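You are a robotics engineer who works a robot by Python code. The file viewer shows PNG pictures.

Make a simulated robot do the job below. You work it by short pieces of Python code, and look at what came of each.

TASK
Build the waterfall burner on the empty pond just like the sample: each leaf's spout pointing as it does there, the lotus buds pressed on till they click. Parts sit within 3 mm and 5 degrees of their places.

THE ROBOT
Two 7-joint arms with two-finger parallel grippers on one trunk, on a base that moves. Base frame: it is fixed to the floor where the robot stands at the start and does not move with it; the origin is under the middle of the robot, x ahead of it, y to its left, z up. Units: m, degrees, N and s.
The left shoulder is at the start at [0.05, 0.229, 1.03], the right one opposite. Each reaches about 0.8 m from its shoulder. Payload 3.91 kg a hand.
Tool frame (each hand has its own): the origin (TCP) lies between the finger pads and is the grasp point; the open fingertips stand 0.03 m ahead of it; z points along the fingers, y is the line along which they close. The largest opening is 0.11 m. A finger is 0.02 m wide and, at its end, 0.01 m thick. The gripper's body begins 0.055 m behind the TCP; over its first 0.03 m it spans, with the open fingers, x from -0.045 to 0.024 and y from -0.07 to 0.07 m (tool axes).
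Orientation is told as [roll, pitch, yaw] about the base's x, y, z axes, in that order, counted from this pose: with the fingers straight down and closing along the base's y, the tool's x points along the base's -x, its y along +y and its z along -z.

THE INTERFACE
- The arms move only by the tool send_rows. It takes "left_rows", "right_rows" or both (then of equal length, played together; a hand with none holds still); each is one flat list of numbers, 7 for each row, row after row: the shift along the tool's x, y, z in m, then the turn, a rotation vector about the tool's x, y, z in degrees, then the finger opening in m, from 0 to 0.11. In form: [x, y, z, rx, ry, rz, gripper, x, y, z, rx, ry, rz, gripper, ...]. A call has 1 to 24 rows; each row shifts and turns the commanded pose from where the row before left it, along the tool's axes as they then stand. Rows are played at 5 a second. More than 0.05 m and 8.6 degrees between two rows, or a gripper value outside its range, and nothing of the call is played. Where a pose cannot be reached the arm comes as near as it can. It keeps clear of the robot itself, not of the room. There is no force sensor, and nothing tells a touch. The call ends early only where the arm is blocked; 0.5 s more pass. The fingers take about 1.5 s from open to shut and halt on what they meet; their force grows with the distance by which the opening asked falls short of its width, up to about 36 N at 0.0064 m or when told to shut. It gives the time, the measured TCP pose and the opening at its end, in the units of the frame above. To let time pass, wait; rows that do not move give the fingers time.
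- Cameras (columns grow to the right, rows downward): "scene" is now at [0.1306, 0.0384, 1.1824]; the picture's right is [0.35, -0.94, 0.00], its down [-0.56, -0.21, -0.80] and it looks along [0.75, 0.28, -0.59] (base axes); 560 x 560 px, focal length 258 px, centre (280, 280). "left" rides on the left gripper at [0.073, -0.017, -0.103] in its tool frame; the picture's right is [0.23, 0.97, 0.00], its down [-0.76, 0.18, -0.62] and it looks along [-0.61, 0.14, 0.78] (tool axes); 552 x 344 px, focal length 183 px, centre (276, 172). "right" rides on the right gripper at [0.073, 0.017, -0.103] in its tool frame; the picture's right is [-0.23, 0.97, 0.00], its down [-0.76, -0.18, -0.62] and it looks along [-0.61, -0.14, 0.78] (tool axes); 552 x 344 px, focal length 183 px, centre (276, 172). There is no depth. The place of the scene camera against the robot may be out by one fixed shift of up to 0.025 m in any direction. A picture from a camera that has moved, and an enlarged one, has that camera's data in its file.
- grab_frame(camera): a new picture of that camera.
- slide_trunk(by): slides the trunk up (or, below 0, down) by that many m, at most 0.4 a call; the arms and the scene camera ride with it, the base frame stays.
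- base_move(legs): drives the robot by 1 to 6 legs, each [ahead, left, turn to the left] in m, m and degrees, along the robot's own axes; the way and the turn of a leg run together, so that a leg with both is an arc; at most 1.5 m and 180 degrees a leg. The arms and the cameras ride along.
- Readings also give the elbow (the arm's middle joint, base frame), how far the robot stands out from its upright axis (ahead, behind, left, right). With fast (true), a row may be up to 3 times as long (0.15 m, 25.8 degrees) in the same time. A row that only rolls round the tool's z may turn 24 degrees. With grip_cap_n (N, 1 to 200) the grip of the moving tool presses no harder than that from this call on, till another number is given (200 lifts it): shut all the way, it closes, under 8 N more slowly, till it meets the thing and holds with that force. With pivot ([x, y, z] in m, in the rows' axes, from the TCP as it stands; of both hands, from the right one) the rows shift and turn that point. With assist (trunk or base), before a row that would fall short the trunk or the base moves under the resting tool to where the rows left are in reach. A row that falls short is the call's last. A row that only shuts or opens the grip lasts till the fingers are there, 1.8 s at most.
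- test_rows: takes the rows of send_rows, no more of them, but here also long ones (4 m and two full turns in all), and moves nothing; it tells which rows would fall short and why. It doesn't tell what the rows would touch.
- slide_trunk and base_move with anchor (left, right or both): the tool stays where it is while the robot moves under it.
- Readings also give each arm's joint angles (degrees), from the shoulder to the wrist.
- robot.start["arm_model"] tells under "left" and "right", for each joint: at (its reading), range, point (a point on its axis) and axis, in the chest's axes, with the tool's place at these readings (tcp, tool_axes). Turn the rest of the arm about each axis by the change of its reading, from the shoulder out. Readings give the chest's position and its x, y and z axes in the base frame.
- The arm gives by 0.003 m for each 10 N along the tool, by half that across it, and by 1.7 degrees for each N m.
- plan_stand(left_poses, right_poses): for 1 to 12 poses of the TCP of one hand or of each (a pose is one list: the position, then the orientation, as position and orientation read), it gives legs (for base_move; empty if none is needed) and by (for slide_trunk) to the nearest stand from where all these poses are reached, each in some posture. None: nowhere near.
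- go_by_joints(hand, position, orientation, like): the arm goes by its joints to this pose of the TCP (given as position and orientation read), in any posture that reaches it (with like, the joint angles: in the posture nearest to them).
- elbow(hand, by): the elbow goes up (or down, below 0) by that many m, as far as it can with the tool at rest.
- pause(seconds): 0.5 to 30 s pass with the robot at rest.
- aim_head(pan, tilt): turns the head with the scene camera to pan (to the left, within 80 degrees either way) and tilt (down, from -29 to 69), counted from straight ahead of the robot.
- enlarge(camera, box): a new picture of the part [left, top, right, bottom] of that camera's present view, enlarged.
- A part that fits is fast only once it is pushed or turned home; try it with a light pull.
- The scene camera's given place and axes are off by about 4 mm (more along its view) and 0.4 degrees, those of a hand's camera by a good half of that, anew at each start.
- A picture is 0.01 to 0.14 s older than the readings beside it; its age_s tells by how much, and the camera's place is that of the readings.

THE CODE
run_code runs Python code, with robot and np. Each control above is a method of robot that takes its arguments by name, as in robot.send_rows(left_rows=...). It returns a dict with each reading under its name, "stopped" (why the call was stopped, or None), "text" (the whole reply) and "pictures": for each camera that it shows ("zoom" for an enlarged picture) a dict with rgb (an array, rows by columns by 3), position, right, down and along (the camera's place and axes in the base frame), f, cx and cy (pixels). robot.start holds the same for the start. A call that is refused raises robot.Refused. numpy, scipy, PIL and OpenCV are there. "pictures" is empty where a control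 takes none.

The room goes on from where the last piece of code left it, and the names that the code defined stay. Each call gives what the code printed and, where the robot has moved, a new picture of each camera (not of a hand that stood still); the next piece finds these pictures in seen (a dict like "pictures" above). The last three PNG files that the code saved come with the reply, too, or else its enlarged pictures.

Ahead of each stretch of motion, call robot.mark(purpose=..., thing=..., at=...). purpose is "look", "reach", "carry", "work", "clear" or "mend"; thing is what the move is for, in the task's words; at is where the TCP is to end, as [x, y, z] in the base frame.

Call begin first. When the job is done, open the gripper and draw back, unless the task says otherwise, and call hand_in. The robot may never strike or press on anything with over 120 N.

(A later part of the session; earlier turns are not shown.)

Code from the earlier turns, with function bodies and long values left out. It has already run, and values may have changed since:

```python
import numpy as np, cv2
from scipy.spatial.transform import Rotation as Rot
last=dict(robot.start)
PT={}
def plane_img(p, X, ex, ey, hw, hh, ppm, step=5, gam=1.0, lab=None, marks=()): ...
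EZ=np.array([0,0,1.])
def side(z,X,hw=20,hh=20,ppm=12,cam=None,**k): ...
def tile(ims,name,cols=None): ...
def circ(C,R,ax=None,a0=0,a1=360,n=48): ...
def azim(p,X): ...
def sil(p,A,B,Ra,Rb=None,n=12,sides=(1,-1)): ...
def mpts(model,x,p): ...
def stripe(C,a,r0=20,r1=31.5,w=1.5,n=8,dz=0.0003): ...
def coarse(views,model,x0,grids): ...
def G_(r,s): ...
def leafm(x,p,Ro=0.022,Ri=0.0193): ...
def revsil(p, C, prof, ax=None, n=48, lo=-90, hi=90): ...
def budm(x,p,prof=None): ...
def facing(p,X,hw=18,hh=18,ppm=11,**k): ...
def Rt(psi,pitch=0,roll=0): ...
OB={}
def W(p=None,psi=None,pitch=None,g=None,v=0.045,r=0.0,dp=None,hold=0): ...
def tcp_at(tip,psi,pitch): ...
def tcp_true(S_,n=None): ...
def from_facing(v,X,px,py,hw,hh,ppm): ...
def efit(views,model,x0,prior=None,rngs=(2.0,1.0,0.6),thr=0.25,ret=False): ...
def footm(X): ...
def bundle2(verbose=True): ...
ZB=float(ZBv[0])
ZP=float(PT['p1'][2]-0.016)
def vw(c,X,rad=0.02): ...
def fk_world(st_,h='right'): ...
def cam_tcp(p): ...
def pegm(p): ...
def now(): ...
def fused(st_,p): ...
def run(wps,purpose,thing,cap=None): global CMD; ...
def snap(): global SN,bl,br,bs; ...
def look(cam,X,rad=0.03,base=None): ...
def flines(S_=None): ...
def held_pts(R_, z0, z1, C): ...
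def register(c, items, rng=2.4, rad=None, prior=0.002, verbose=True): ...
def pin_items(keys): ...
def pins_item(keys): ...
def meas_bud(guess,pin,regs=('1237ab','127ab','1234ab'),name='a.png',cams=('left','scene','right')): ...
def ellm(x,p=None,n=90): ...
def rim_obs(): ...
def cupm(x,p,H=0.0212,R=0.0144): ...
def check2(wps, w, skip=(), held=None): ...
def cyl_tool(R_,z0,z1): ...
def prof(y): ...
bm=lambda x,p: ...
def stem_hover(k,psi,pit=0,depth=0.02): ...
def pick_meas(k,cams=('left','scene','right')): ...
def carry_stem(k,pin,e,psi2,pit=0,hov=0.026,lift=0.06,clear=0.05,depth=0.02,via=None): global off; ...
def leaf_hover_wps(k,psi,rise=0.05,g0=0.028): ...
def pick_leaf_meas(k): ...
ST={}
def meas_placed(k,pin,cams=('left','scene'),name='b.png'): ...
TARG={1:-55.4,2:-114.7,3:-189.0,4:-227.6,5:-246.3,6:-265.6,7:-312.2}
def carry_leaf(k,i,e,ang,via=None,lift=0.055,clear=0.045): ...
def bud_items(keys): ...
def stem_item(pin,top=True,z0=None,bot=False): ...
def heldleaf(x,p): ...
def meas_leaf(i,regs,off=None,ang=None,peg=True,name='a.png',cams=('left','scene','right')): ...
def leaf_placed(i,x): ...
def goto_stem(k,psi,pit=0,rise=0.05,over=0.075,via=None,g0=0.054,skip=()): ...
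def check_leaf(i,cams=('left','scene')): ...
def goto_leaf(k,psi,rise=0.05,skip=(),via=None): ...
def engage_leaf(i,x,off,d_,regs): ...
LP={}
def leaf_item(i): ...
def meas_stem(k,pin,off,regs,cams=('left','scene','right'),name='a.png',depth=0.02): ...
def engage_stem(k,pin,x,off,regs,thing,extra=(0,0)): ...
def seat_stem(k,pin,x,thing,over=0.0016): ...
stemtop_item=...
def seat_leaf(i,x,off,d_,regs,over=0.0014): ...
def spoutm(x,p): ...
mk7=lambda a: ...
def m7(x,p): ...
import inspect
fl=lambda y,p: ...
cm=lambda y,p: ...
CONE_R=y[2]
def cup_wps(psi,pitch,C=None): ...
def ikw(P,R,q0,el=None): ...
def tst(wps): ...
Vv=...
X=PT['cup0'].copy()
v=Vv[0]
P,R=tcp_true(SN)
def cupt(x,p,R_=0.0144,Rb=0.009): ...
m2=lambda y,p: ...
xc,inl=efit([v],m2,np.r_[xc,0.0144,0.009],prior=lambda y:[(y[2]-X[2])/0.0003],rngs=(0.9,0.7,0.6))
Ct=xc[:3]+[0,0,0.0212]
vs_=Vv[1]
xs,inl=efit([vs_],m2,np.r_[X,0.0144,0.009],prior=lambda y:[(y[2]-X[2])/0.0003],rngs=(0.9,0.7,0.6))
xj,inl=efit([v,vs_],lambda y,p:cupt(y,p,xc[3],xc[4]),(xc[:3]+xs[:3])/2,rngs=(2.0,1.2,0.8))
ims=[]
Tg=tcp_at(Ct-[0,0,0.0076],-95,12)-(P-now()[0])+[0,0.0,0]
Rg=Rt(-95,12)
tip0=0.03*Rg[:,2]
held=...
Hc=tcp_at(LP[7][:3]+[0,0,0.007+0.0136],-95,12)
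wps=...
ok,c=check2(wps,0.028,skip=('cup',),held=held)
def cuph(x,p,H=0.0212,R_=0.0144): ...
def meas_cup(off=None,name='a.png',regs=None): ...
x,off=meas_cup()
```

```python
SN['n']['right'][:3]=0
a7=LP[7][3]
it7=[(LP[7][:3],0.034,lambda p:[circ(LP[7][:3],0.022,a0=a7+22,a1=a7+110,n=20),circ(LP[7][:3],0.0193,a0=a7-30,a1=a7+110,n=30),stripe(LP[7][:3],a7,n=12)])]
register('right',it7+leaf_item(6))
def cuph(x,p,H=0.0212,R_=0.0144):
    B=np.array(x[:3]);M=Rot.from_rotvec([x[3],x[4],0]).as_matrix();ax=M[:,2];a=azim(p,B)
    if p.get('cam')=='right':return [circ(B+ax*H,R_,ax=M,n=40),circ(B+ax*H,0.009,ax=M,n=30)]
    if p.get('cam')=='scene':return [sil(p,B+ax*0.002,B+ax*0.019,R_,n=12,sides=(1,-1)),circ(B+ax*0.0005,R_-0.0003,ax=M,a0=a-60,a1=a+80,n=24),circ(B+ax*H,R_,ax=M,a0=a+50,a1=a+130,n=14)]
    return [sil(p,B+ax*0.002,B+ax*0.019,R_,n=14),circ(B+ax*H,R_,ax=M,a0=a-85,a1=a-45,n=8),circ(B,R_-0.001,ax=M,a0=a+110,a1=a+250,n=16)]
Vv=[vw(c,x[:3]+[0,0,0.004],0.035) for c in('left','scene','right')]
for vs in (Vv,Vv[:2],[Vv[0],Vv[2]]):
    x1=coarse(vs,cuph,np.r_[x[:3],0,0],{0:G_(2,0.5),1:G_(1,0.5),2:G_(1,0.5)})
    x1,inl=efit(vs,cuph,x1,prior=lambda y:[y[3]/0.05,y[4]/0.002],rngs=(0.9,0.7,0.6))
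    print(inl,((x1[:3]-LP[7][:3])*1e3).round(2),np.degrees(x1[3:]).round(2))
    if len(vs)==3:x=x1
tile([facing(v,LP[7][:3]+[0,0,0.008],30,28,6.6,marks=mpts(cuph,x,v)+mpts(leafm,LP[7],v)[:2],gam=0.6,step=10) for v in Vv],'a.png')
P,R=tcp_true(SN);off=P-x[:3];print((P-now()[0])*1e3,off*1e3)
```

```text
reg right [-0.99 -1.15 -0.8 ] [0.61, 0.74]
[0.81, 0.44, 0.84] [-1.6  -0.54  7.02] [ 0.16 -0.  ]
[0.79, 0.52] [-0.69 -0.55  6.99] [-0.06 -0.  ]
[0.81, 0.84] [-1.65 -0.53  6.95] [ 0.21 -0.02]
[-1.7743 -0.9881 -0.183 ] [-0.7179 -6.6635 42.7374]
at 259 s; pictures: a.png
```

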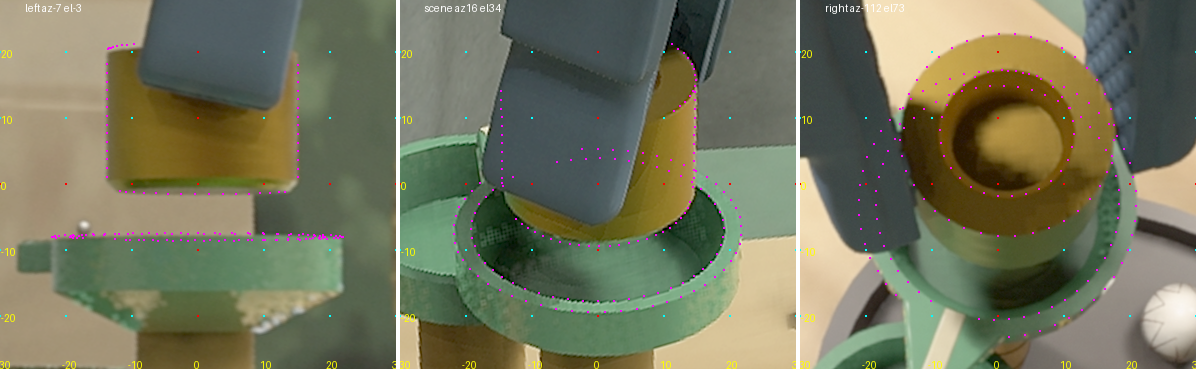

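```python
run([W(dp=[0.0005,0.0001,-0.006],v=0.005,r=0.001),W(dp=[0,0,-0.0068],v=0.0035)],'carry','brass cup')
def cupin(x,p,H=0.0212,R_=0.0144):
    B=np.array(x[:3]);ax=EZ;a=azim(p,B)
    if p.get('cam')=='right':return [circ(B+ax*H,R_,n=40),circ(B+ax*H,0.009,n=30)]
    if p.get('cam')=='scene':return [sil(p,B+ax*0.009,B+ax*0.02,R_,n=10),circ(B+ax*H,R_,n=40),circ(B+ax*H,0.009,n=24)]
    return [sil(p,B+ax*0.0095,B+ax*0.0195,R_,n=14),circ(B+ax*H,R_,a0=a-85,a1=a+85,n=24)]
def meas_cup2(g,name='a.png',cams=('left','scene','right')):
    register('left',stemtop_item('7',L=0.03,top=False)+leaf_item(1)+leaf_item(2));register('scene',leaf_item(7)+leaf_item(5)+leaf_item(4))
    if 'right' in cams:register('right',it7+leaf_item(6))
    P,R=tcp_true(SN);print('tcp vs goal',((P-now()[0])*1e3).round(2))
    g=g(P) if callable(g) else g
    Vv=[vw(c,g+[0,0,0.012],0.035) for c in cams]
    for vs in ([Vv[:2],[Vv[0],Vv[2]]] if len(cams)==3 else [])+[Vv]:
        x=coarse(vs,cupin,g,{0:G_(1.5,0.5),1:G_(1,0.5),2:G_(1.5,0.5)});x,inl=efit(vs,cupin,x,rngs=(0.9,0.7,0.6))
        print('cup',inl,'bottom vs rim centre mm',((x-LP[7][:3])*1e3).round(2))
    tile([facing(v,LP[7][:3]+[0,0,0.008],30,28,6.6,marks=mpts(cupin,x,v)+mpts(leafm,LP[7],v)[:2],gam=0.6,step=10) for v in Vv],name)
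    return x,P-x
x,off2=meas_cup2(lambda P:P-off);print(off2*1e3)
```

```text
t 260.1 rows 4 goal [0.6349 0.4217 1.025 ] fused-goal mm [-0.7  0.1  0.8] ori err [ 0.23 -0.04  0.14] w 0.0281 q [98.9, 102.0, -81.7, 116.3, -86.5, 94.4, 10.6]
 reg left [-0.23 -0.33 -0.91] [1.0, 0.79, 0.81]
 reg scene [-0.34  0.25 -0.23] [0.7, 0.79, 0.96]
 reg right [-0.68 -0.98 -0.57] [0.46, 0.77]
tcp vs goal [-1.41 -0.89  0.19]
cup [0.73, 0.31] bottom vs rim centre mm [-0.22 -0.36 -6.18]
cup [0.54, 0.86] bottom vs rim centre mm [-0.71 -0.33 -5.19]
cup [0.54, 0.31, 0.86] bottom vs rim centre mm [-0.8  -0.42 -5.71]
[-0.6548 -6.5825 43.0462]
at 260 s; pictures: scene, right, a.png
```

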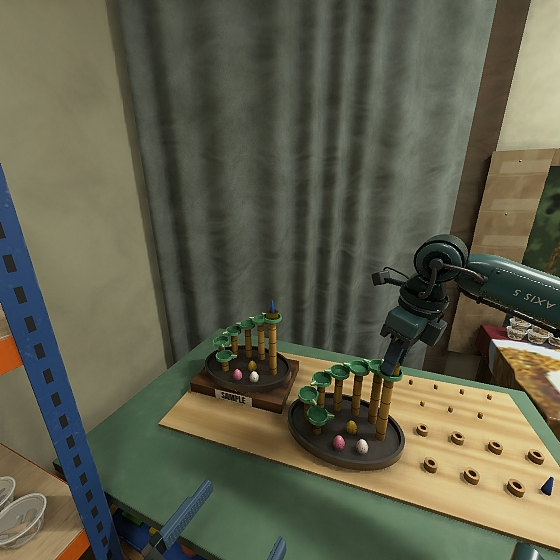

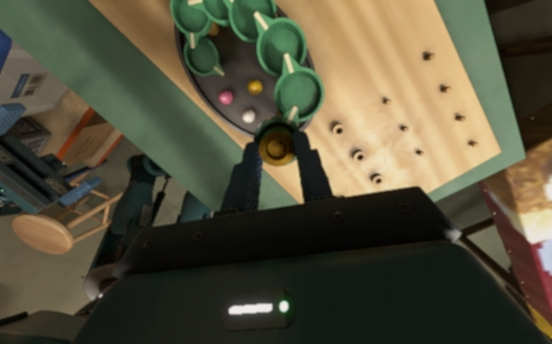

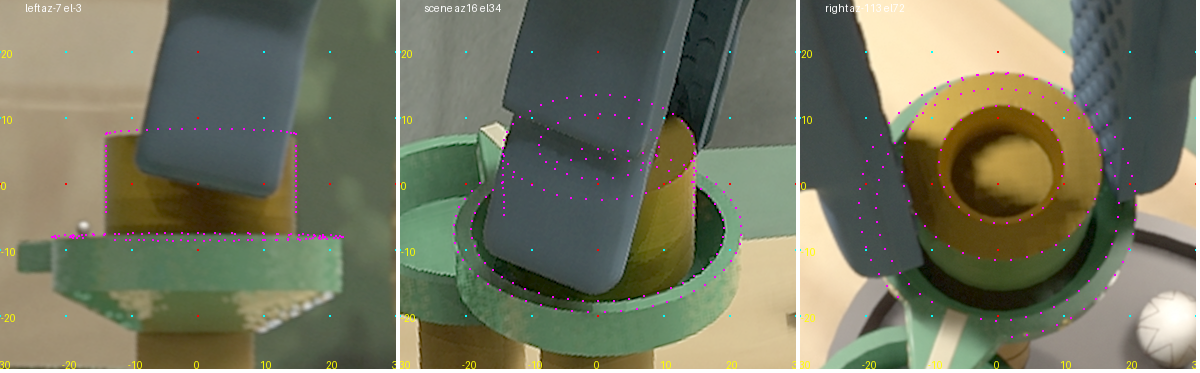

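```python
run([W(dp=[0.0004,0.0003,-0.0015],v=0.002,r=0.0004),W(dp=[0,0,-0.0018],v=0.0018)],'carry','brass cup')
x,off3=meas_cup2(lambda P:P-off2);print(off3*1e3)
```

```text
t 260.7 rows 2 goal [0.6353 0.422  1.0217] fused-goal mm [-0.4  0.4  1. ] ori err [0.19 0.02 0.12] w 0.0281 q [98.6, 102.1, -82.1, 116.1, -86.7, 93.6, 10.3]
 reg left [-0.37 -0.35 -0.85] [1.0, 0.76, 0.85]
 reg scene [-0.37  0.23 -0.16] [0.65, 0.81, 0.94]
 reg right [-0.25 -0.95 -0.96] [0.5, 0.76]
tcp vs goal [-0.6  -0.54  0.07]
cup [0.71, 0.33] bottom vs rim centre mm [ 1.15  0.36 -9.55]
cup [0.54, 0.9] bottom vs rim centre mm [ 0.56  0.43 -8.18]
cup [0.44, 0.36, 0.79] bottom vs rim centre mm [ 0.43  0.25 -9.06]
[-0.6716 -6.6071 42.978 ]
at 261 s; pictures: scene, right, a.png
```

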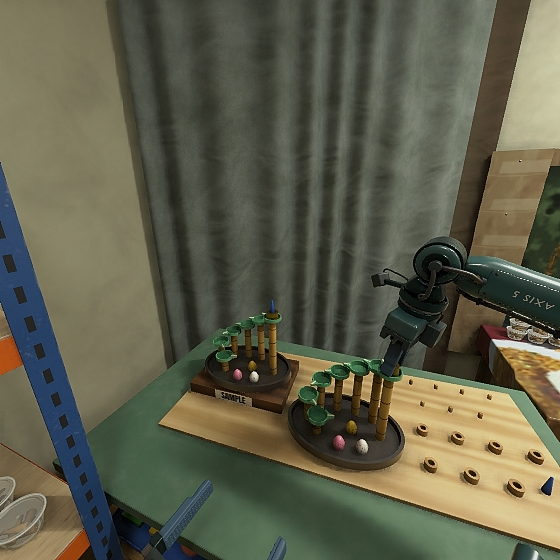

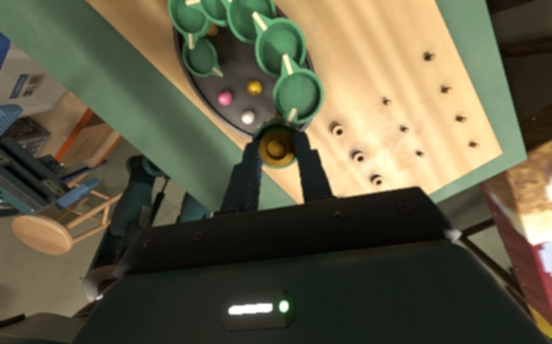

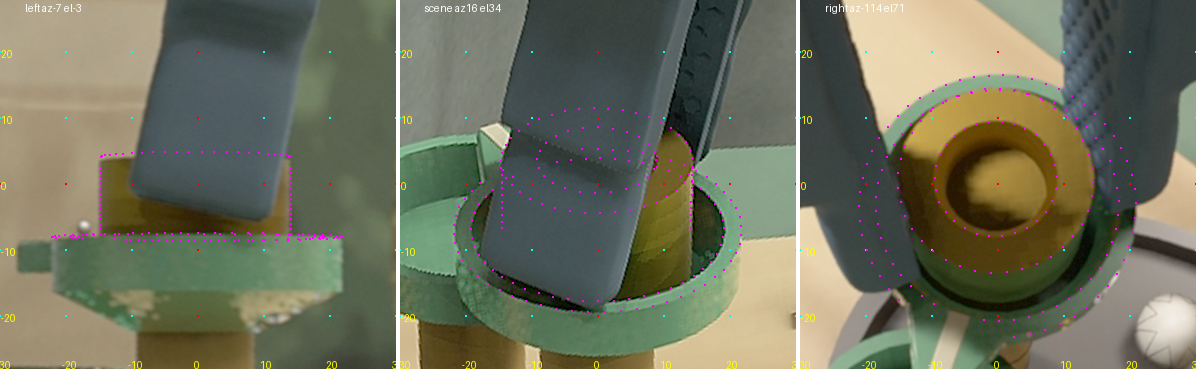

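```python
S7=np.array([0.6034,0.7044,1.0177])
v=vw('scene',S7+[0,0,0.015],0.04)
def smp(y,p):
    C=np.r_[y[:2],S7[2]];a=azim(p,C);B=C-[0,0,y[2]]
    return [circ(C,0.022,a0=a-130,a1=a+130,n=40),circ(C,0.0193,a0=a-125,a1=a+125,n=40),circ(B+[0,0,0.0212],0.0144,a0=a-150,a1=a+150,n=40),circ(B+[0,0,0.0212],0.009,a0=a-130,a1=a+130,n=30)]
y=coarse([v],smp,[S7[0],S7[1],0.0085],{0:G_(2,0.5),1:G_(2,0.5),2:G_(2,0.5)});y,inl=efit([v],smp,y,rngs=(0.9,0.7,0.6));print(y,inl)
Cs=np.r_[y[:2],S7[2]]
im1=side(v,Cs+[0,0,0.018],28,30,8,marks=mpts(smp,y,v),gam=0.6)
vc=vw('scene',PT['cone0']+[0,0,0.016],0.03)
im2=side(vc,PT['cone0']+[0,0,0.018],20,30,8,marks=[circ(PT['cone0'],CONE_R)[0]],gam=0.6)
tile([im1,im2],'a.png')
```

```text
[0.6035 0.7048 0.0089] [0.93]
at 261 s; pictures: a.png
```

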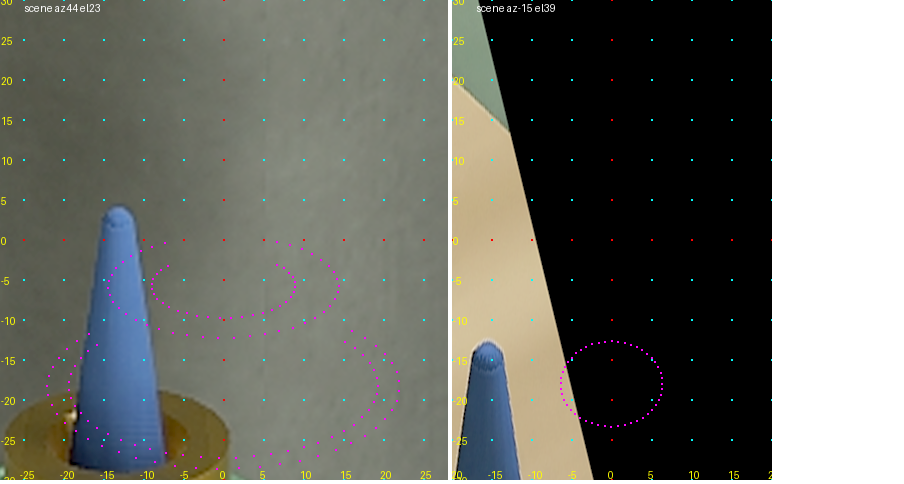

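```python
def sidev(p,X,hw,hh,ppm,**k):
    f=np.asarray(X)-p['position'];f[2]=0;f/=np.linalg.norm(f);return plane_img(p,X,np.cross(f,EZ),EZ,hw,hh,ppm,**k)
im1=sidev(v,Cs+[0,0,0.020],26,28,9,marks=mpts(smp,y,v),gam=0.6)
im2=sidev(vc,PT['cone0']+[0,0,0.015],16,28,9,marks=[circ(PT['cone0'],CONE_R)[0]],gam=0.6)
vl=vw('left',PT['cone0']+[0,0,0.016],0.03)
im3=sidev(vl,PT['cone0']+[0,0,0.015],16,28,9,marks=[circ(PT['cone0'],CONE_R)[0]],gam=0.6)
tile([im1,im2,im3],'a.png')
```

```text
at 261 s; pictures: a.png
```

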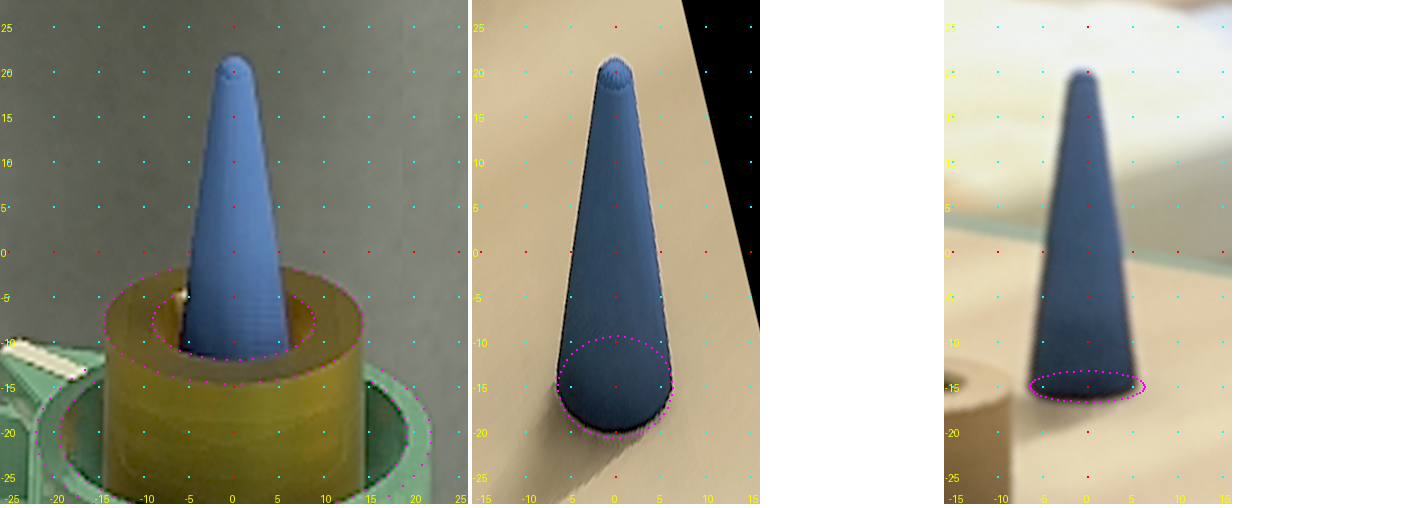

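```python
OB['cup']=[x[0],x[1],0.0145,x[2],x[2]+0.0212];OB['cone']=[PT['cone0'][0],PT['cone0'][1],0.0055,ZB,ZB+0.0355]
P0=now()[0];Tc=PT['cone0']+[0,0,0.015+0.03]
wps=[W(g=0.040),W(p=P0+[0,0,0.014],v=0.012,r=0.003),W(p=P0+[0,0,0.042],v=0.022,r=0.02),W(p=[0.69,0.30,1.02],pitch=4,g=0.034,r=0.06),W(p=Tc+[0,0,0.085],psi=-95,pitch=0,g=0.028,r=0.03),W(p=Tc+[0,0,0.044],v=0.02,r=0.005),W(p=Tc+[0,0,0.026],v=0.007)]
ok,c=check2(wps,0);ok2,c2=check2(wps+[W(p=Tc,v=0.01)],0,skip=('cone',))
if ok and ok2 and min(c.values())>1.5:
    run(wps,'reach','blue incense cone')
    xcup,_=meas_cup2(x,name='b.png',cams=('left','scene'))
    vc=vw('right',PT['cone0']+[0,0,0.015],0.035)
    def conem(y,p,H=0.0345):
        B=np.array(y[:3]);M=Rot.from_rotvec([y[3],y[4],0]).as_matrix();ax=M[:,2];a=azim(p,B)
        return [revsil(p,B,np.array([[0,0.0063],[0.0005,0.0063],[H,0.0018],[H+0.001,0.0008]]),ax=ax,n=40),sil(p,B+ax*0.003,B+ax*0.032,0.00595,0.0021,n=12)]
    facing(vc,PT['cone0']+[0,0,0.015],25,25,10,marks=mpts(conem,np.r_[PT['cone0'],0,0],vc),gam=0.6).save('a.png')
```

```text
14 rows; every row is in reach {'L7': 2.4, 'cup': 5.0, 'L7s': 8.9, 'cone': 10.2, 'B': 20.4}
17 rows; every row is in reach {'L7': 2.4, 'cup': 5.0, 'L7s': 8.9, 'board': 15.0, 'B': 20.4}
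t 264.1 rows 14 goal [0.7387 0.178  0.8798] fused-goal mm [-1.   1.   0.1] ori err [ 0.19  0.19 -0.08] w 0.028 q [94.1, 134.4, -101.5, 106.4, -95.3, 82.4, -31.2]
 reg left [-0.15 -0.41 -0.87] [0.95, 0.81, 0.86]
 reg scene [-0.37  0.17 -0.06] [0.65, 0.82, 0.94]
tcp vs goal [-0.99  1.02  0.1 ]
cup [0.98, 0.9] bottom vs rim centre mm [ 1.19  0.33 -9.78]
at 264 s; pictures: scene, right, b.png, a.png
```

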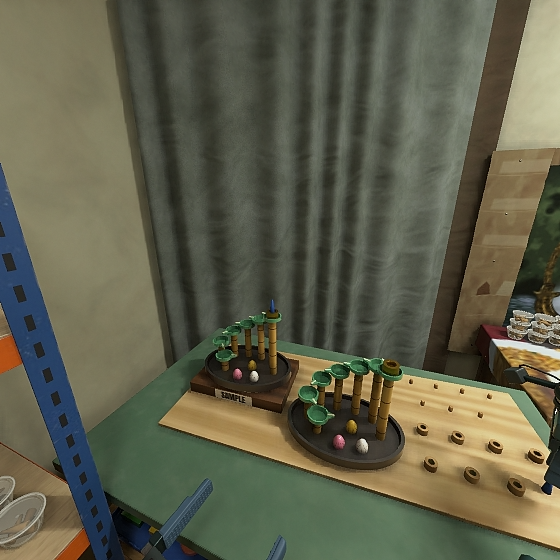

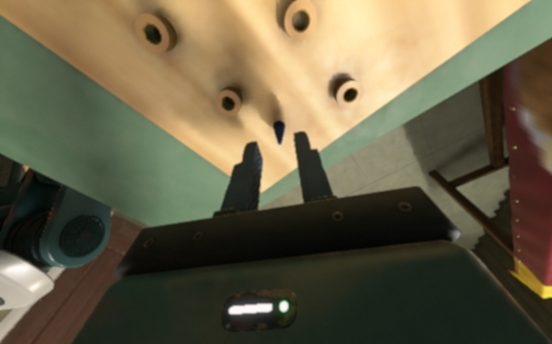

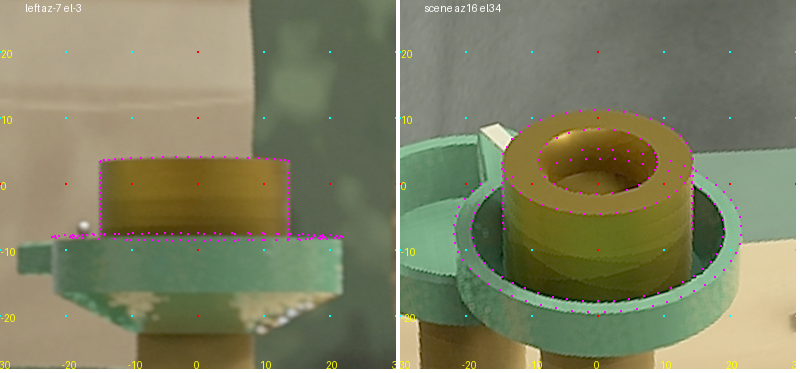

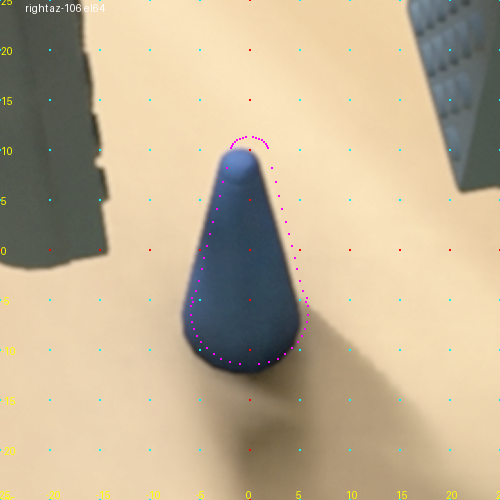

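```python
X=PT['cone0'].copy();P,R=tcp_true(SN)
xk=coarse([vc],conem,np.r_[X,0,0],{0:G_(2,0.4),1:G_(2,0.4)})
xk,inl=efit([vc],conem,xk,prior=lambda y:[(y[2]-X[2])/0.0003,y[3]/0.001,y[4]/0.001],rngs=(0.8,0.6,0.5));print(inl,(xk[:3]-X)*1e3)
e=P-now()[0]-(xk[:3]-X);print('true-goal mm',e*1e3)
v2=vw('right',P+0.03*R[:,2],0.04)
ims=[facing(vc,PT['cone0']+[0,0,0.015],20,20,10,marks=mpts(conem,xk,vc),gam=0.6),plane_img(v2,P+0.03*R[:,2],R[:,1],-R[:,0],28,20,10,gam=0.5)]
tile(ims,'a.png')
```

```text
[0.77] [ 1.1869  0.7811 -0.0575]
true-goal mm [-2.18    0.2421  0.1615]
at 264 s; pictures: a.png
```

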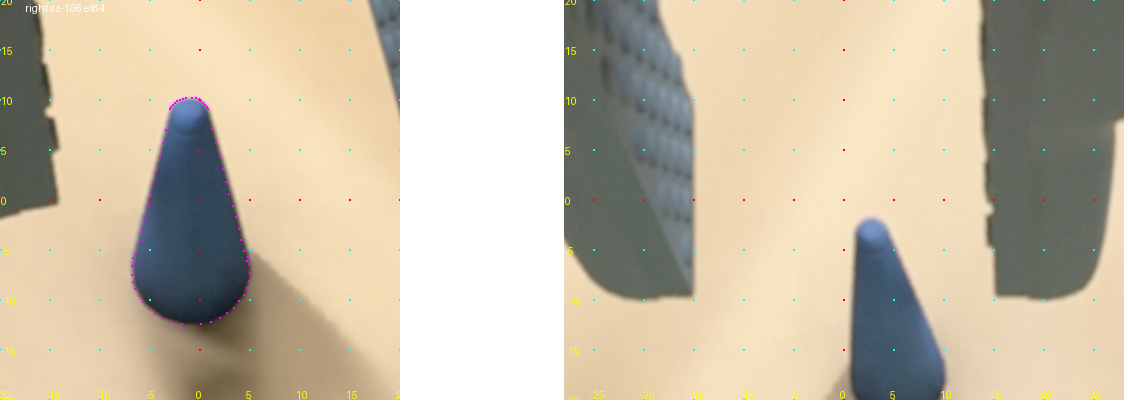

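```python
P0=now()[0];Tg=P0-e*[0.88,0,1]-[0,0,0.026]
run([W(p=Tg+[0,0,0.014],v=0.008,r=0.003),W(p=Tg,g=0.020,v=0.006)],'reach','blue incense cone',cap=5)
def cone_rel():
    global vc,xk
    P,R=tcp_true(SN);vc=vw('right',PT['cone0']+[0,0,0.015],0.03)
    xk=coarse([vc],conem,np.r_[xk[:2],ZB,0,0],{0:G_(2,0.4),1:G_(2,0.4)})
    xk,inl=efit([vc],conem,xk,prior=lambda y:[(y[2]-ZB)/0.0003,y[3]/0.001,y[4]/0.001],rngs=(0.8,0.6,0.5))
    tip=P+0.03*R[:,2];print(inl,'tip - cone base',((tip-xk[:3])*1e3).round(2),'tool',(R.T@(tip-xk[:3])*1e3).round(2))
    vl=vw('left',PT['cone0']+[0,0,0.016],0.03)
    tile([facing(vc,PT['cone0']+[0,0,0.015],20,20,10,marks=mpts(conem,xk,vc)+flines(),gam=0.6),sidev(vl,PT['cone0']+[0,0,0.015],26,20,10,marks=flines(),gam=0.6)],'a.png')
    return tip-xk[:3]
dd=cone_rel()
```

```text
t 265.4 rows 4 goal [0.7406 0.178  0.8536] fused-goal mm [-2.1  0.2  0.5] ori err [ 0.04  0.18 -0.14] w 0.021 q [97.5, 133.8, -108.0, 104.4, -98.3, 79.1, -31.6]
[0.75] tip - cone base [-0.57  0.11 15.17] tool [  0.11  -0.57 -15.17]
at 265 s; pictures: scene, right, a.png
```

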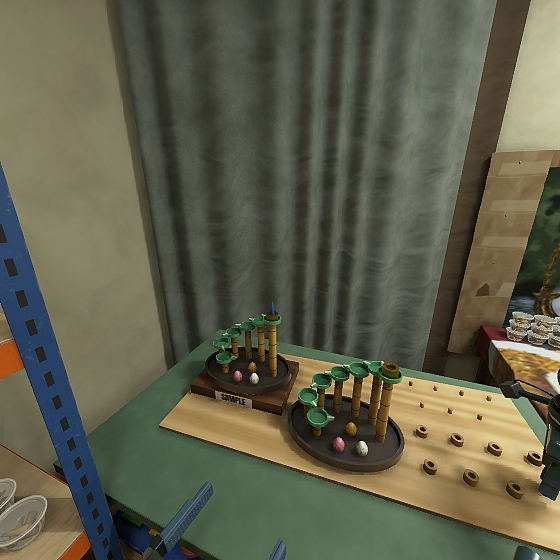

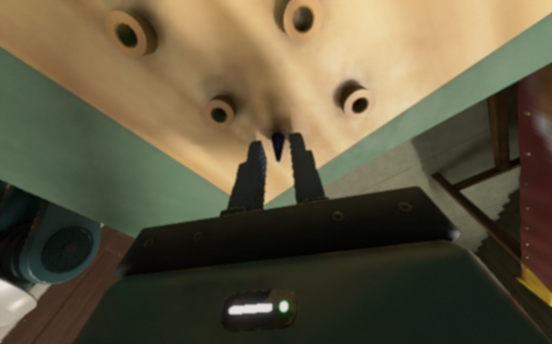

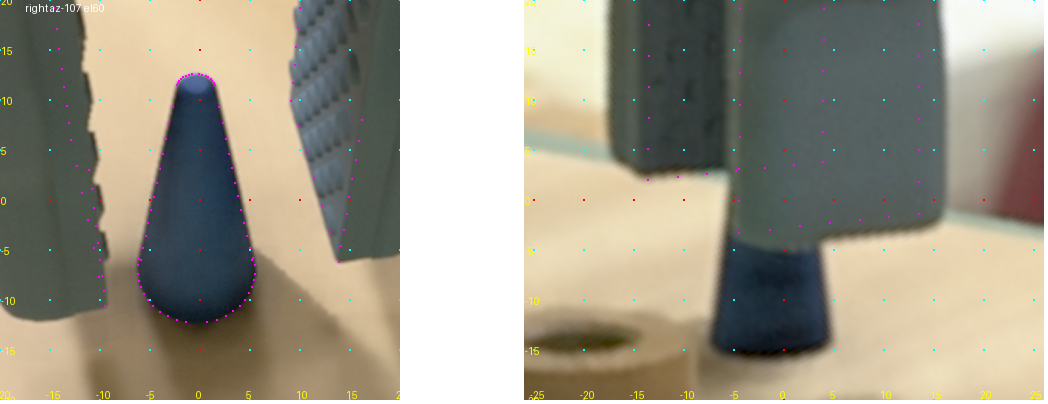

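```python
P0=now()[0];Hk=xcup+[0,0,0.0212+0.006+0.045]
held=np.r_[cyl_tool(0.0063,0.035,0.045),cyl_tool(0.004,0.01,0.035)]
wps=[W(dp=[0.0005,0,0],g=0.016,v=0.002),W(g=0.0),W(p=P0+[0.0005,0,0.016],v=0.008,r=0.002),W(p=P0+[0,0.004,0.07],v=0.022,r=0.03),W(p=[0.69,0.31,1.065],v=0.04,r=0.06),W(p=Hk+[0,0,0.022],v=0.035,r=0.016),W(p=Hk+[0,0,0.010],v=0.012,r=0.003),W(p=Hk,v=0.005)]
ok,c=check2(wps,0.009,skip=('cone',),held=held);c.pop('board',None)
if ok and min(c.values())>3:
    run(wps,'carry','blue incense cone',cap=5)
    del OB['cone']
```

```text
18 rows; every row is in reach {'board': -0.2, 'cup': 5.3, 'L7': 17.4, 'L7s': 22.2, 'B': 31.8}
t 270.1 rows 18 goal [0.6361 0.4281 1.0503] fused-goal mm [-0.9  1.   0.5] ori err [ 0.11  0.21 -0.07] w 0.0073 q [59.6, 92.8, -39.9, 107.2, -82.7, 108.2, 12.3]
at 270 s; pictures: scene, right
```

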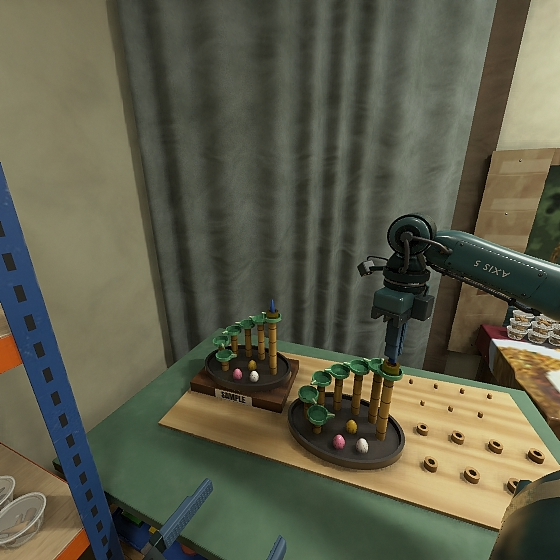

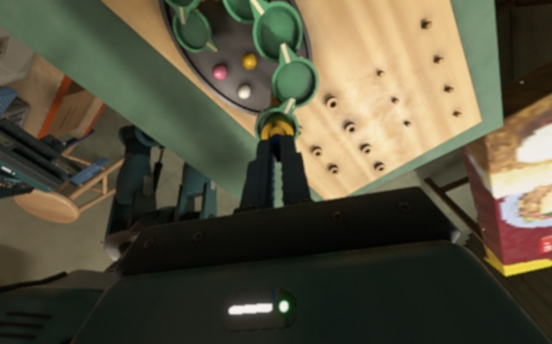

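```python
CT=xcup+[0,0,0.0212]
def cup_item():
    def m(p):
        a=azim(p,xcup)
        if p.get('cam')=='right':return [circ(CT,0.0144,a0=a-60,a1=a+60,n=30),circ(CT,0.009,a0=a-70,a1=a+70,n=24)]
        return cupin(xcup,p)
    return [(CT,0.026,m)]
def coneh(y,p):
    B=np.array(y[:3]);M=Rot.from_rotvec([y[3],y[4],0]).as_matrix();ax=M[:,2];a=azim(p,B)
    if p.get('cam')=='left':return [sil(p,B+ax*0.0015,B+ax*0.013,0.0061,0.0046,n=14),circ(B,0.0062,ax=M,a0=a+115,a1=a+245,n=14)]
    if p.get('cam')=='scene':return [sil(p,B+ax*0.0015,B+ax*0.008,0.0061,0.00526,n=8),circ(B,0.0063,ax=M,a0=a-85,a1=a+85,n=20)]
    return conem(y,p)
def meas_cone(off=None,name='a.png',x0=None):
    register('left',cup_item()+stemtop_item('7',L=0.03,top=False));register('scene',cup_item()+leaf_item(7));register('right',cup_item()+it7+leaf_item(6))
    P,R=tcp_true(SN);print('tcp vs goal',((P-now()[0])*1e3).round(2))
    g=P-([0,0,0.045] if off is None else off)
    Vv=[vw(c,g+[0,0,0.004],0.03) for c in('left','scene','right')]
    for vs in([Vv[:2],[Vv[0],Vv[2]],Vv]):
        x=coarse(vs,coneh,np.r_[g,0,0] if x0 is None else np.r_[g,x0[3:]],{0:G_(1.5,0.5),1:G_(1.5,0.5),2:G_(1.5,0.5)})
        x,inl=efit(vs,coneh,x,prior=lambda y:y[3:5]/0.08,rngs=(0.9,0.7,0.6))
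        print('cone',inl,'base vs cup top mm',((x[:3]-CT)*1e3).round(2),'tilt',np.degrees(x[3:5]).round(2),'tcp-base',((P-x[:3])*1e3).round(2))
    tile([facing(v,CT+[0,0,0.006],20,22,10,marks=mpts(coneh,x,v)+[a for a,b in cup_item()[0][2](v)],gam=0.55,step=10) for v in Vv],name)
    return x,P-x[:3]
x,off=meas_cone()
```

```text
reg left [-0.03 -0.38 -0.85] [0.96, 1.0]
 reg scene [ 0.7   0.54 -0.76] [0.82, 0.71]
 reg right [-0.06 -1.62 -2.  ] [0.2, 0.89, 0.65]
tcp vs goal [-0.98 -0.61 -1.52]
cone [1.0, 0.58] base vs cup top mm [-0.19 -0.28  5.39] tilt [-0.37  0.3 ] tcp-base [-0.79 -0.33 44.09]
cone [0.98, 0.38] base vs cup top mm [-1.09 -0.19  5.45] tilt [0.13 1.26] tcp-base [ 0.11 -0.43 44.03]
cone [0.98, 0.58, 0.41] base vs cup top mm [-0.91 -0.19  5.56] tilt [0.1  1.09] tcp-base [-0.07 -0.42 43.92]
at 270 s; pictures: a.png
```

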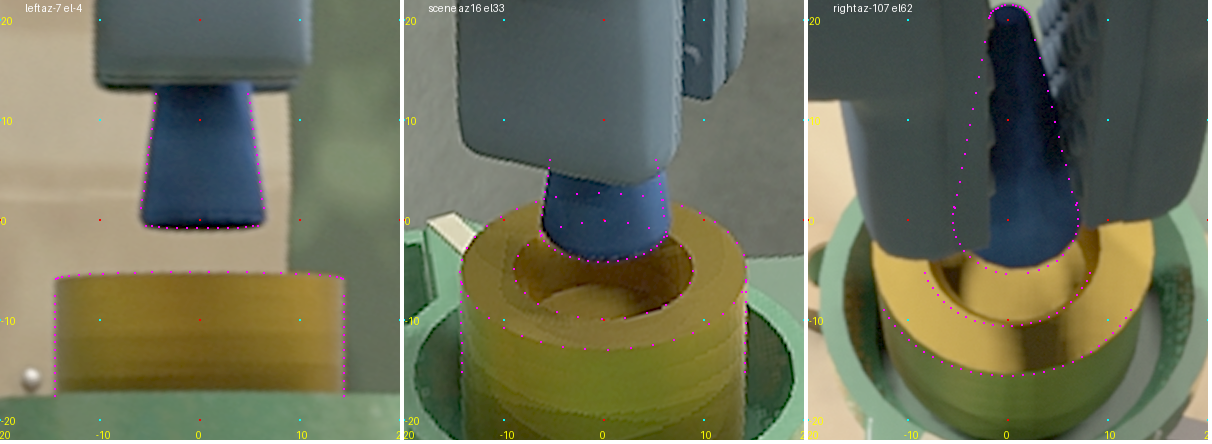

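```python
run([W(dp=[0,-0.0001,-0.005],v=0.004,r=0.001),W(dp=[0,0,-0.0055],v=0.003)],'carry','blue incense cone')
def cone_in(name='a.png'):
    register('left',stemtop_item('7',L=0.03,top=False)+cup_item());register('scene',cup_item()+leaf_item(7))
    print('fused-goal',((SN['P']-now()[0])*1e3).round(2))
    Vv=[vw(c,CT+[0,0,0.004],0.028) for c in('left','scene','right')]
    tile([facing(v,CT+[0,0,0.004],20,20,10,marks=[a for a,b in cup_item()[0][2](v)],gam=0.55,step=5) for v in Vv],name)
cone_in()
```

```text
t 271.1 rows 4 goal [0.6361 0.428  1.0398] fused-goal mm [0.6 0.8 0.1] ori err [ 0.09  0.19 -0.14] w 0.0073 q [58.5, 93.9, -41.2, 107.8, -82.7, 105.6, 12.0]
 reg left [-0.03 -0.34 -0.91] [1.0, 0.9]
 reg scene [ 0.01  0.36 -0.2 ] [0.73, 0.77]
fused-goal [0.57 0.75 0.14]
at 271 s; pictures: scene, right, a.png
```

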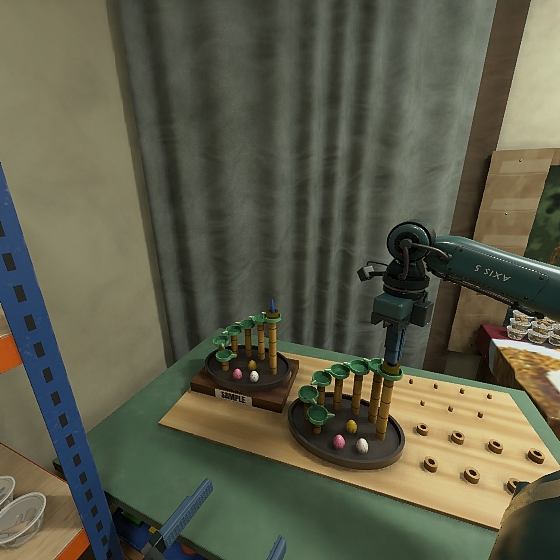

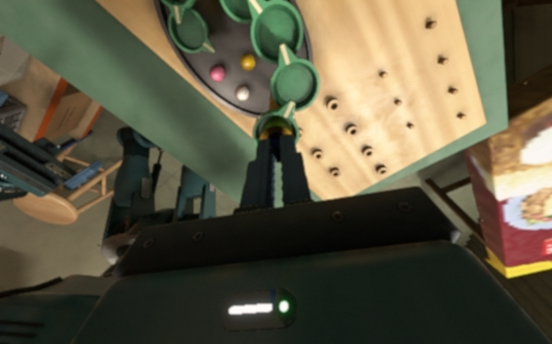

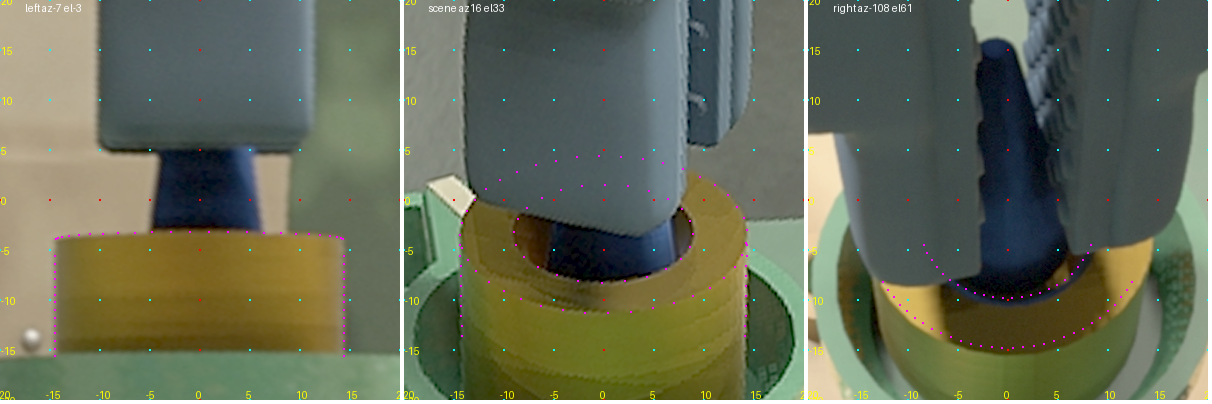

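```python
run([W(dp=[-0.0004,0.0006,-0.001],v=0.0015,r=0.0003),W(dp=[0,0,-0.0016],v=0.0016)],'carry','blue incense cone')
cone_in()
```

```text
t 271.8 rows 2 goal [0.6357 0.4286 1.0372] fused-goal mm [-0.7  0.5  0.9] ori err [ 0.08  0.13 -0.19] w 0.0073 q [58.3, 93.8, -41.4, 107.9, -82.8, 105.3, 12.2]
 reg left [-0.02 -0.35 -0.92] [1.0, 0.88]
 reg scene [-0.14  0.36 -0.19] [0.68, 0.7]
fused-goal [-0.72  0.51  0.88]
at 272 s; pictures: scene, a.png
```

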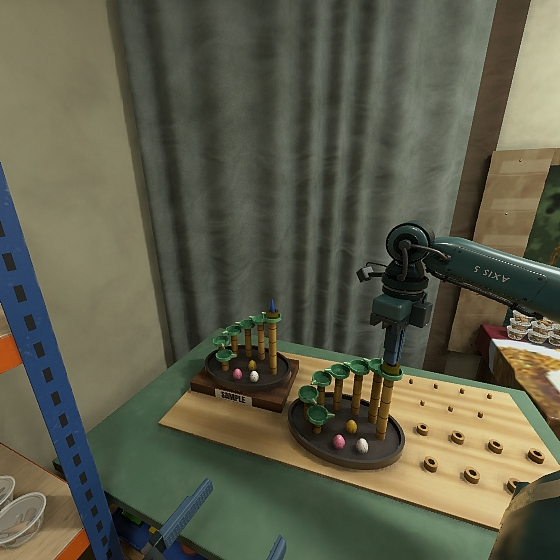

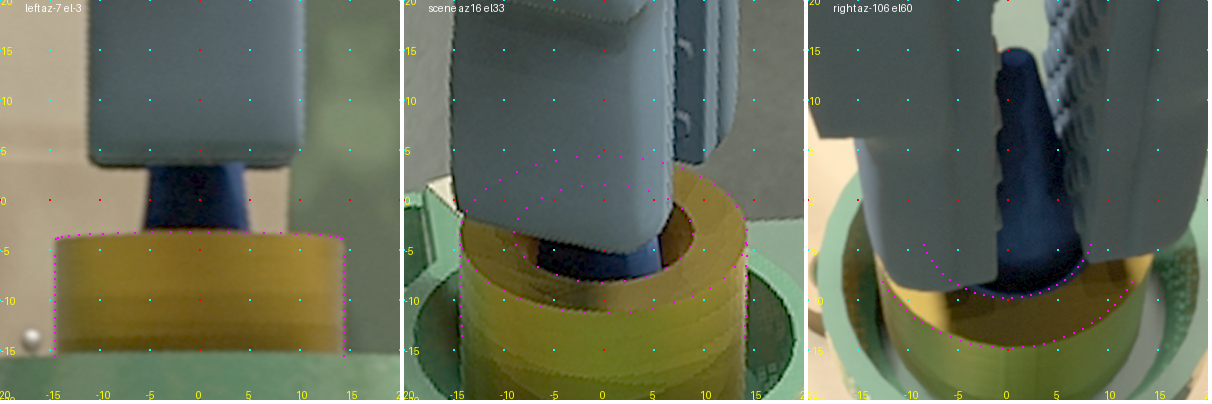

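```python
OB['cone']=[CT[0],CT[1],0.0055,CT[2],CT[2]+0.03]
P0=now()[0]
wps=[W(g=0.03),W(p=P0+[0,0,0.02],g=0.04,v=0.012,r=0.004),W(p=P0+[0,-0.004,0.048],g=0.055,v=0.022,r=0.015),W(p=[0.665,0.25,1.085],g=0.09,v=0.04)]
ok,c=check2(wps,0)
if ok and min(c.values())>3:
    run(wps,'clear','blue incense cone',cap=10)
    register('left',stemtop_item('7',L=0.03,top=False)+leaf_item(1)+leaf_item(2));register('scene',leaf_item(7)+leaf_item(5)+leaf_item(2))
    Vv=[vw(c_,CT+[0,0,0.004],0.04) for c_ in('left','scene')]
    vS=vw('scene',S7+[0,0,0.015],0.04)
    tile([sidev(Vv[0],LP[7][:3]+[0,0,0.016],28,32,7,gam=0.6),sidev(Vv[1],LP[7][:3]+[0,0,0.016],28,32,7,gam=0.6),sidev(vS,Cs+[0,0,0.016],28,32,7,gam=0.6)],'a.png')
```

```text
9 rows; every row is in reach {'cup': 7.2, 'cone': 9.1, 'L7': 19.3, 'L7s': 19.8, 'B': 34.0}
t 274.3 rows 9 goal [0.665 0.25  1.085] fused-goal mm [-0.9  1.4 -2.1] ori err [-0.02  0.32 -0.  ] w 0.0899 q [67.5, 132.1, -54.3, 116.5, -68.1, 99.0, -13.0]
 reg left [-0.14 -0.54 -0.79] [1.0, 0.81, 0.89]
 reg scene [-0.32  0.03 -0.  ] [0.69, 0.85, 0.97]
at 274 s; pictures: scene, right, a.png
```

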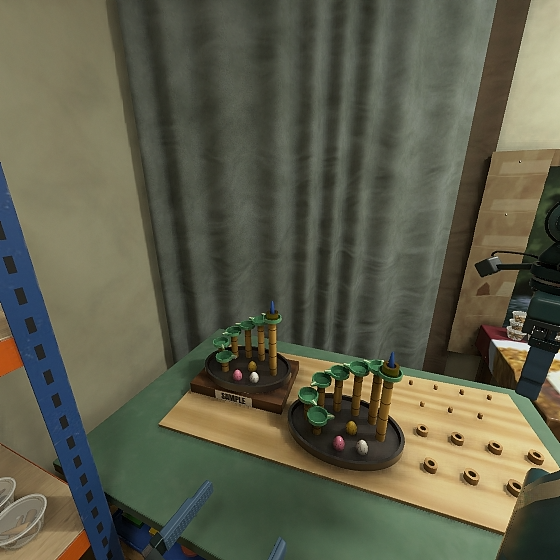

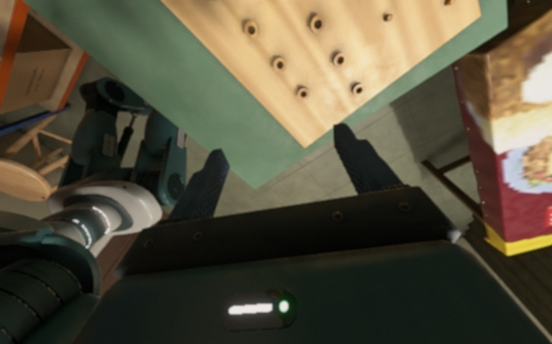

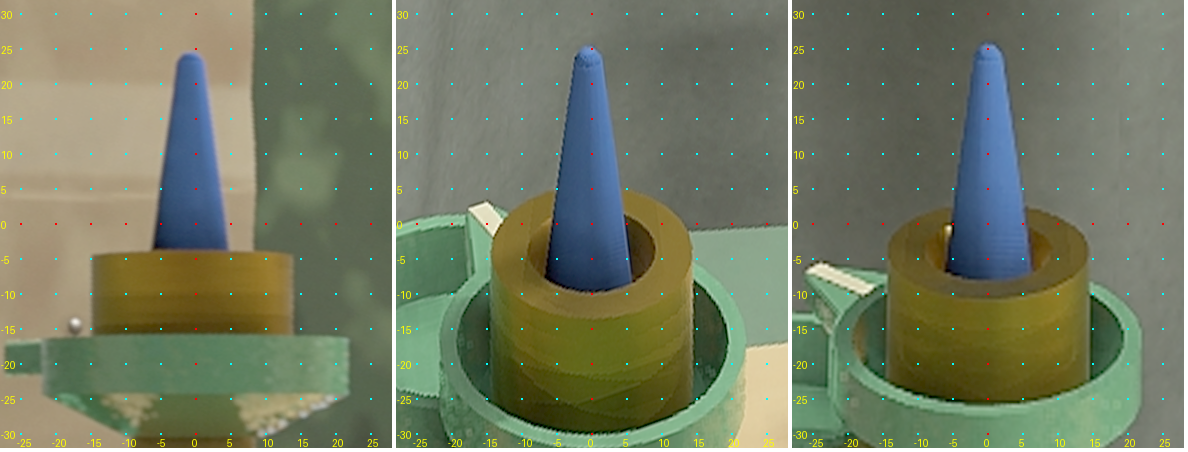

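```python
for i in range(1,7):check_leaf(i)
T7=ST['7']+[0,0,0.0142];Vv=[vw(c,T7,0.036) for c in('left','scene')]
x7,inl=efit(Vv,heldleaf,np.r_[LP[7],0,0],prior=lambda y:y[4:6]/0.03,rngs=(0.9,0.7,0.6));print('leaf 7',inl,((x7[:3]-PT['p7'])*1e3).round(2)[:2],round((x7[2]-ZP)*1e3,1),round(x7[3]-TARG[7],2))
xq,_=meas_cup2(xcup,name='c.png',cams=('left','scene'))
print({k:np.round(v,4) for k,v in PT.items() if k in('pa','pb','pc','yellow','white','pink')})
Cp=np.array([0.61,0.485,0.91]);Cs_=Cp+[-0.0311,0.276,0.03]
v1=vw('scene',Cp,0.15);v2=vw('scene',Cs_,0.15)
tile([facing(v2,Cs_,135,135,2,step=500,gam=0.7),facing(v1,Cp,135,135,2,step=500,gam=0.7)],'a.png')
```

```text
leaf 1 [0.83, 0.9] off pin mm [ 0.88 -0.89] rim above floor 45.8 want 45.7 angle err -0.4 tilt [0.1 0.1]
leaf 2 [0.82, 0.94] off pin mm [-0.17 -0.35] rim above floor 65.7 want 65.7 angle err -0.15 tilt [-0.2 -0. ]
leaf 3 [0.69, 0.86] off pin mm [ 1.13 -0.28] rim above floor 85.6 want 85.6 angle err 0.33 tilt [-0.1  0.4]
leaf 4 [0.6, 0.87] off pin mm [0.19 0.87] rim above floor 105.2 want 105.6 angle err -0.56 tilt [-0.2  0. ]
leaf 5 [0.67, 0.73] off pin mm [0.99 0.49] rim above floor 125.1 want 125.5 angle err -0.96 tilt [-0.5 -0. ]
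leaf 6 [0.71, 0.59] off pin mm [1.6  0.23] rim above floor 145.3 want 145.5 angle err -0.05 tilt [0.7 0.6]
leaf 7 [0.64, 0.67] [0.12 0.09] 165.4 -0.2
 reg left [-0.02 -0.    0.  ] [1.0, 0.81, 0.89]
 reg scene [ 0.02  0.04 -0.02] [0.73, 0.83, 0.92]
tcp vs goal [-0.89  1.44 -2.07]
cup [0.94, 0.83] bottom vs rim centre mm [ 1.1   0.36 -9.7 ]
{'pa': array([0.5589, 0.4804, 0.8303]), 'pb': array([0.582 , 0.4428, 0.8303]), 'pc': array([0.6079, 0.4792, 0.8303])}
at 274 s; pictures: c.png, a.png
```

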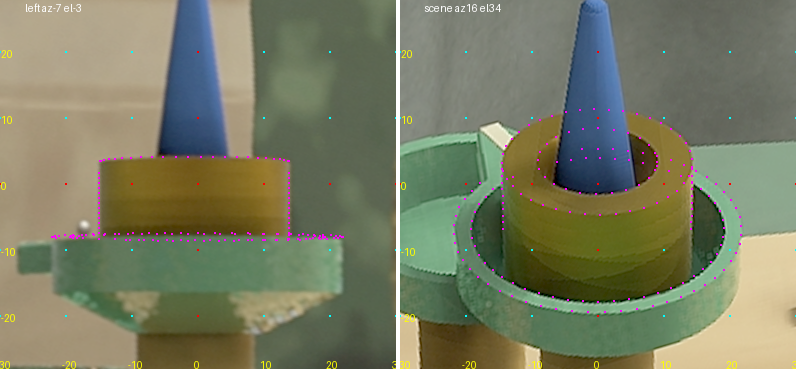

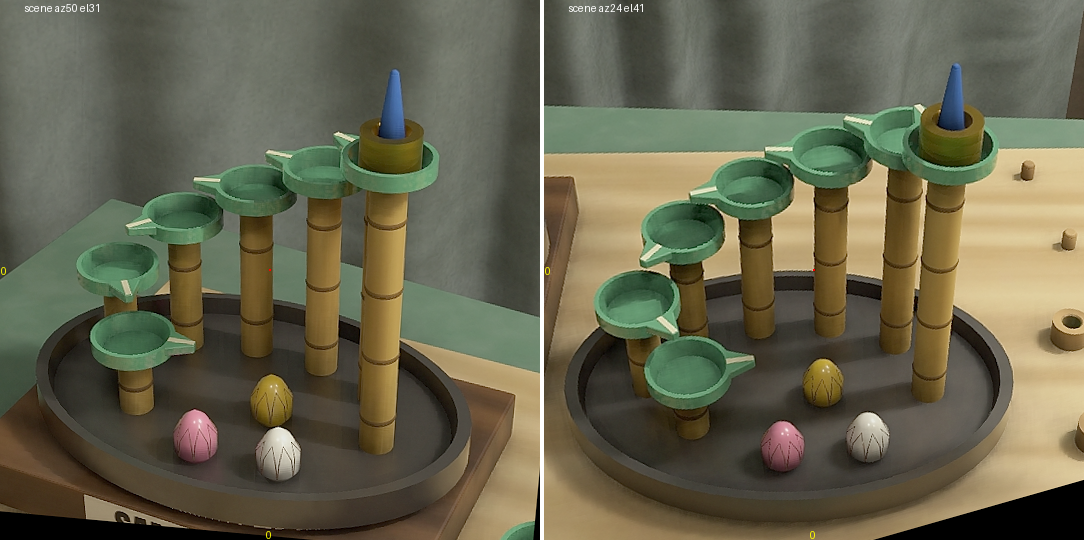

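```python
for k in 'abc':
    g=np.r_[PT['p'+k][:2],ZP];Vv=[vw(c,g+[0,0,0.012],0.02) for c in('left','scene')]
    xb=coarse(Vv,budm,g,{0:G_(1,0.5),1:G_(1,0.5),2:G_(1.5,0.5)});xb,inl=efit(Vv,budm,xb,rngs=(0.8,0.6));print('bud',k,inl,((xb-g)*1e3).round(2))
dS=Cs-LP[7][:3];print(dS)
ims=[]
for i in range(1,8):
    xs=np.r_[LP[i][:3]+dS,LP[i][3]];v=vw('scene',xs[:3],0.04)
    ims.append(facing(v,xs[:3],38,26,4,step=100,marks=mpts(leafm,xs,v),gam=0.7,lab='sample leaf %d'%i))
tile(ims,'a.png',cols=4)
print(last['left_gripper_width'],last['right_gripper_width'],last['left_position'],last['right_position'])
```

```text
bud a [0.79, 0.75] [-0.44 -0.7  -0.07]
bud b [0.69, 0.71] [-0.   -0.49 -0.23]
bud c [0.79, 0.75] [-0.24 -0.47 -0.1 ]
[-0.0314  0.277   0.0298]
0.11 0.0899 [0.3017, 0.4858, 0.9101] [0.6643, 0.2499, 1.0836]
at 274 s; pictures: a.png
```

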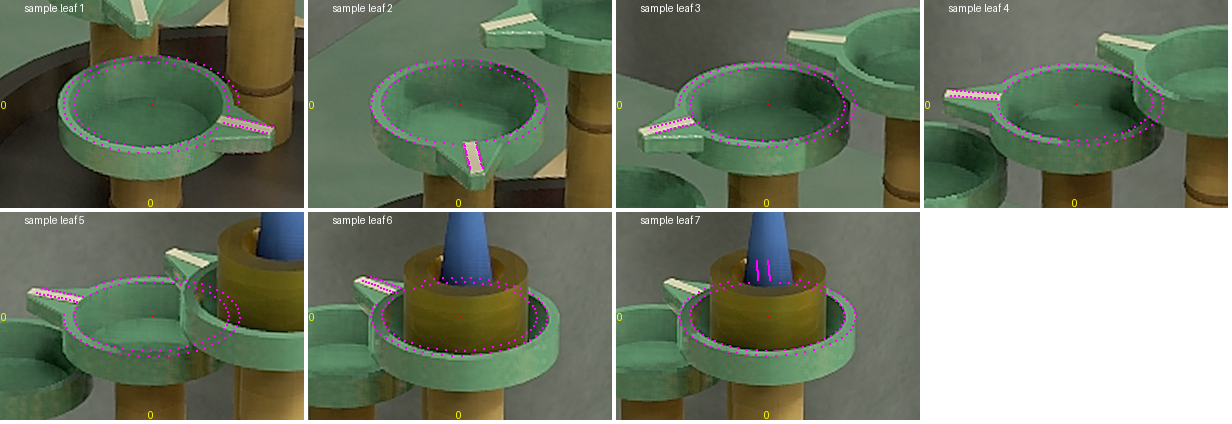

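Request:
hand_in()

```text
Handed in.
```

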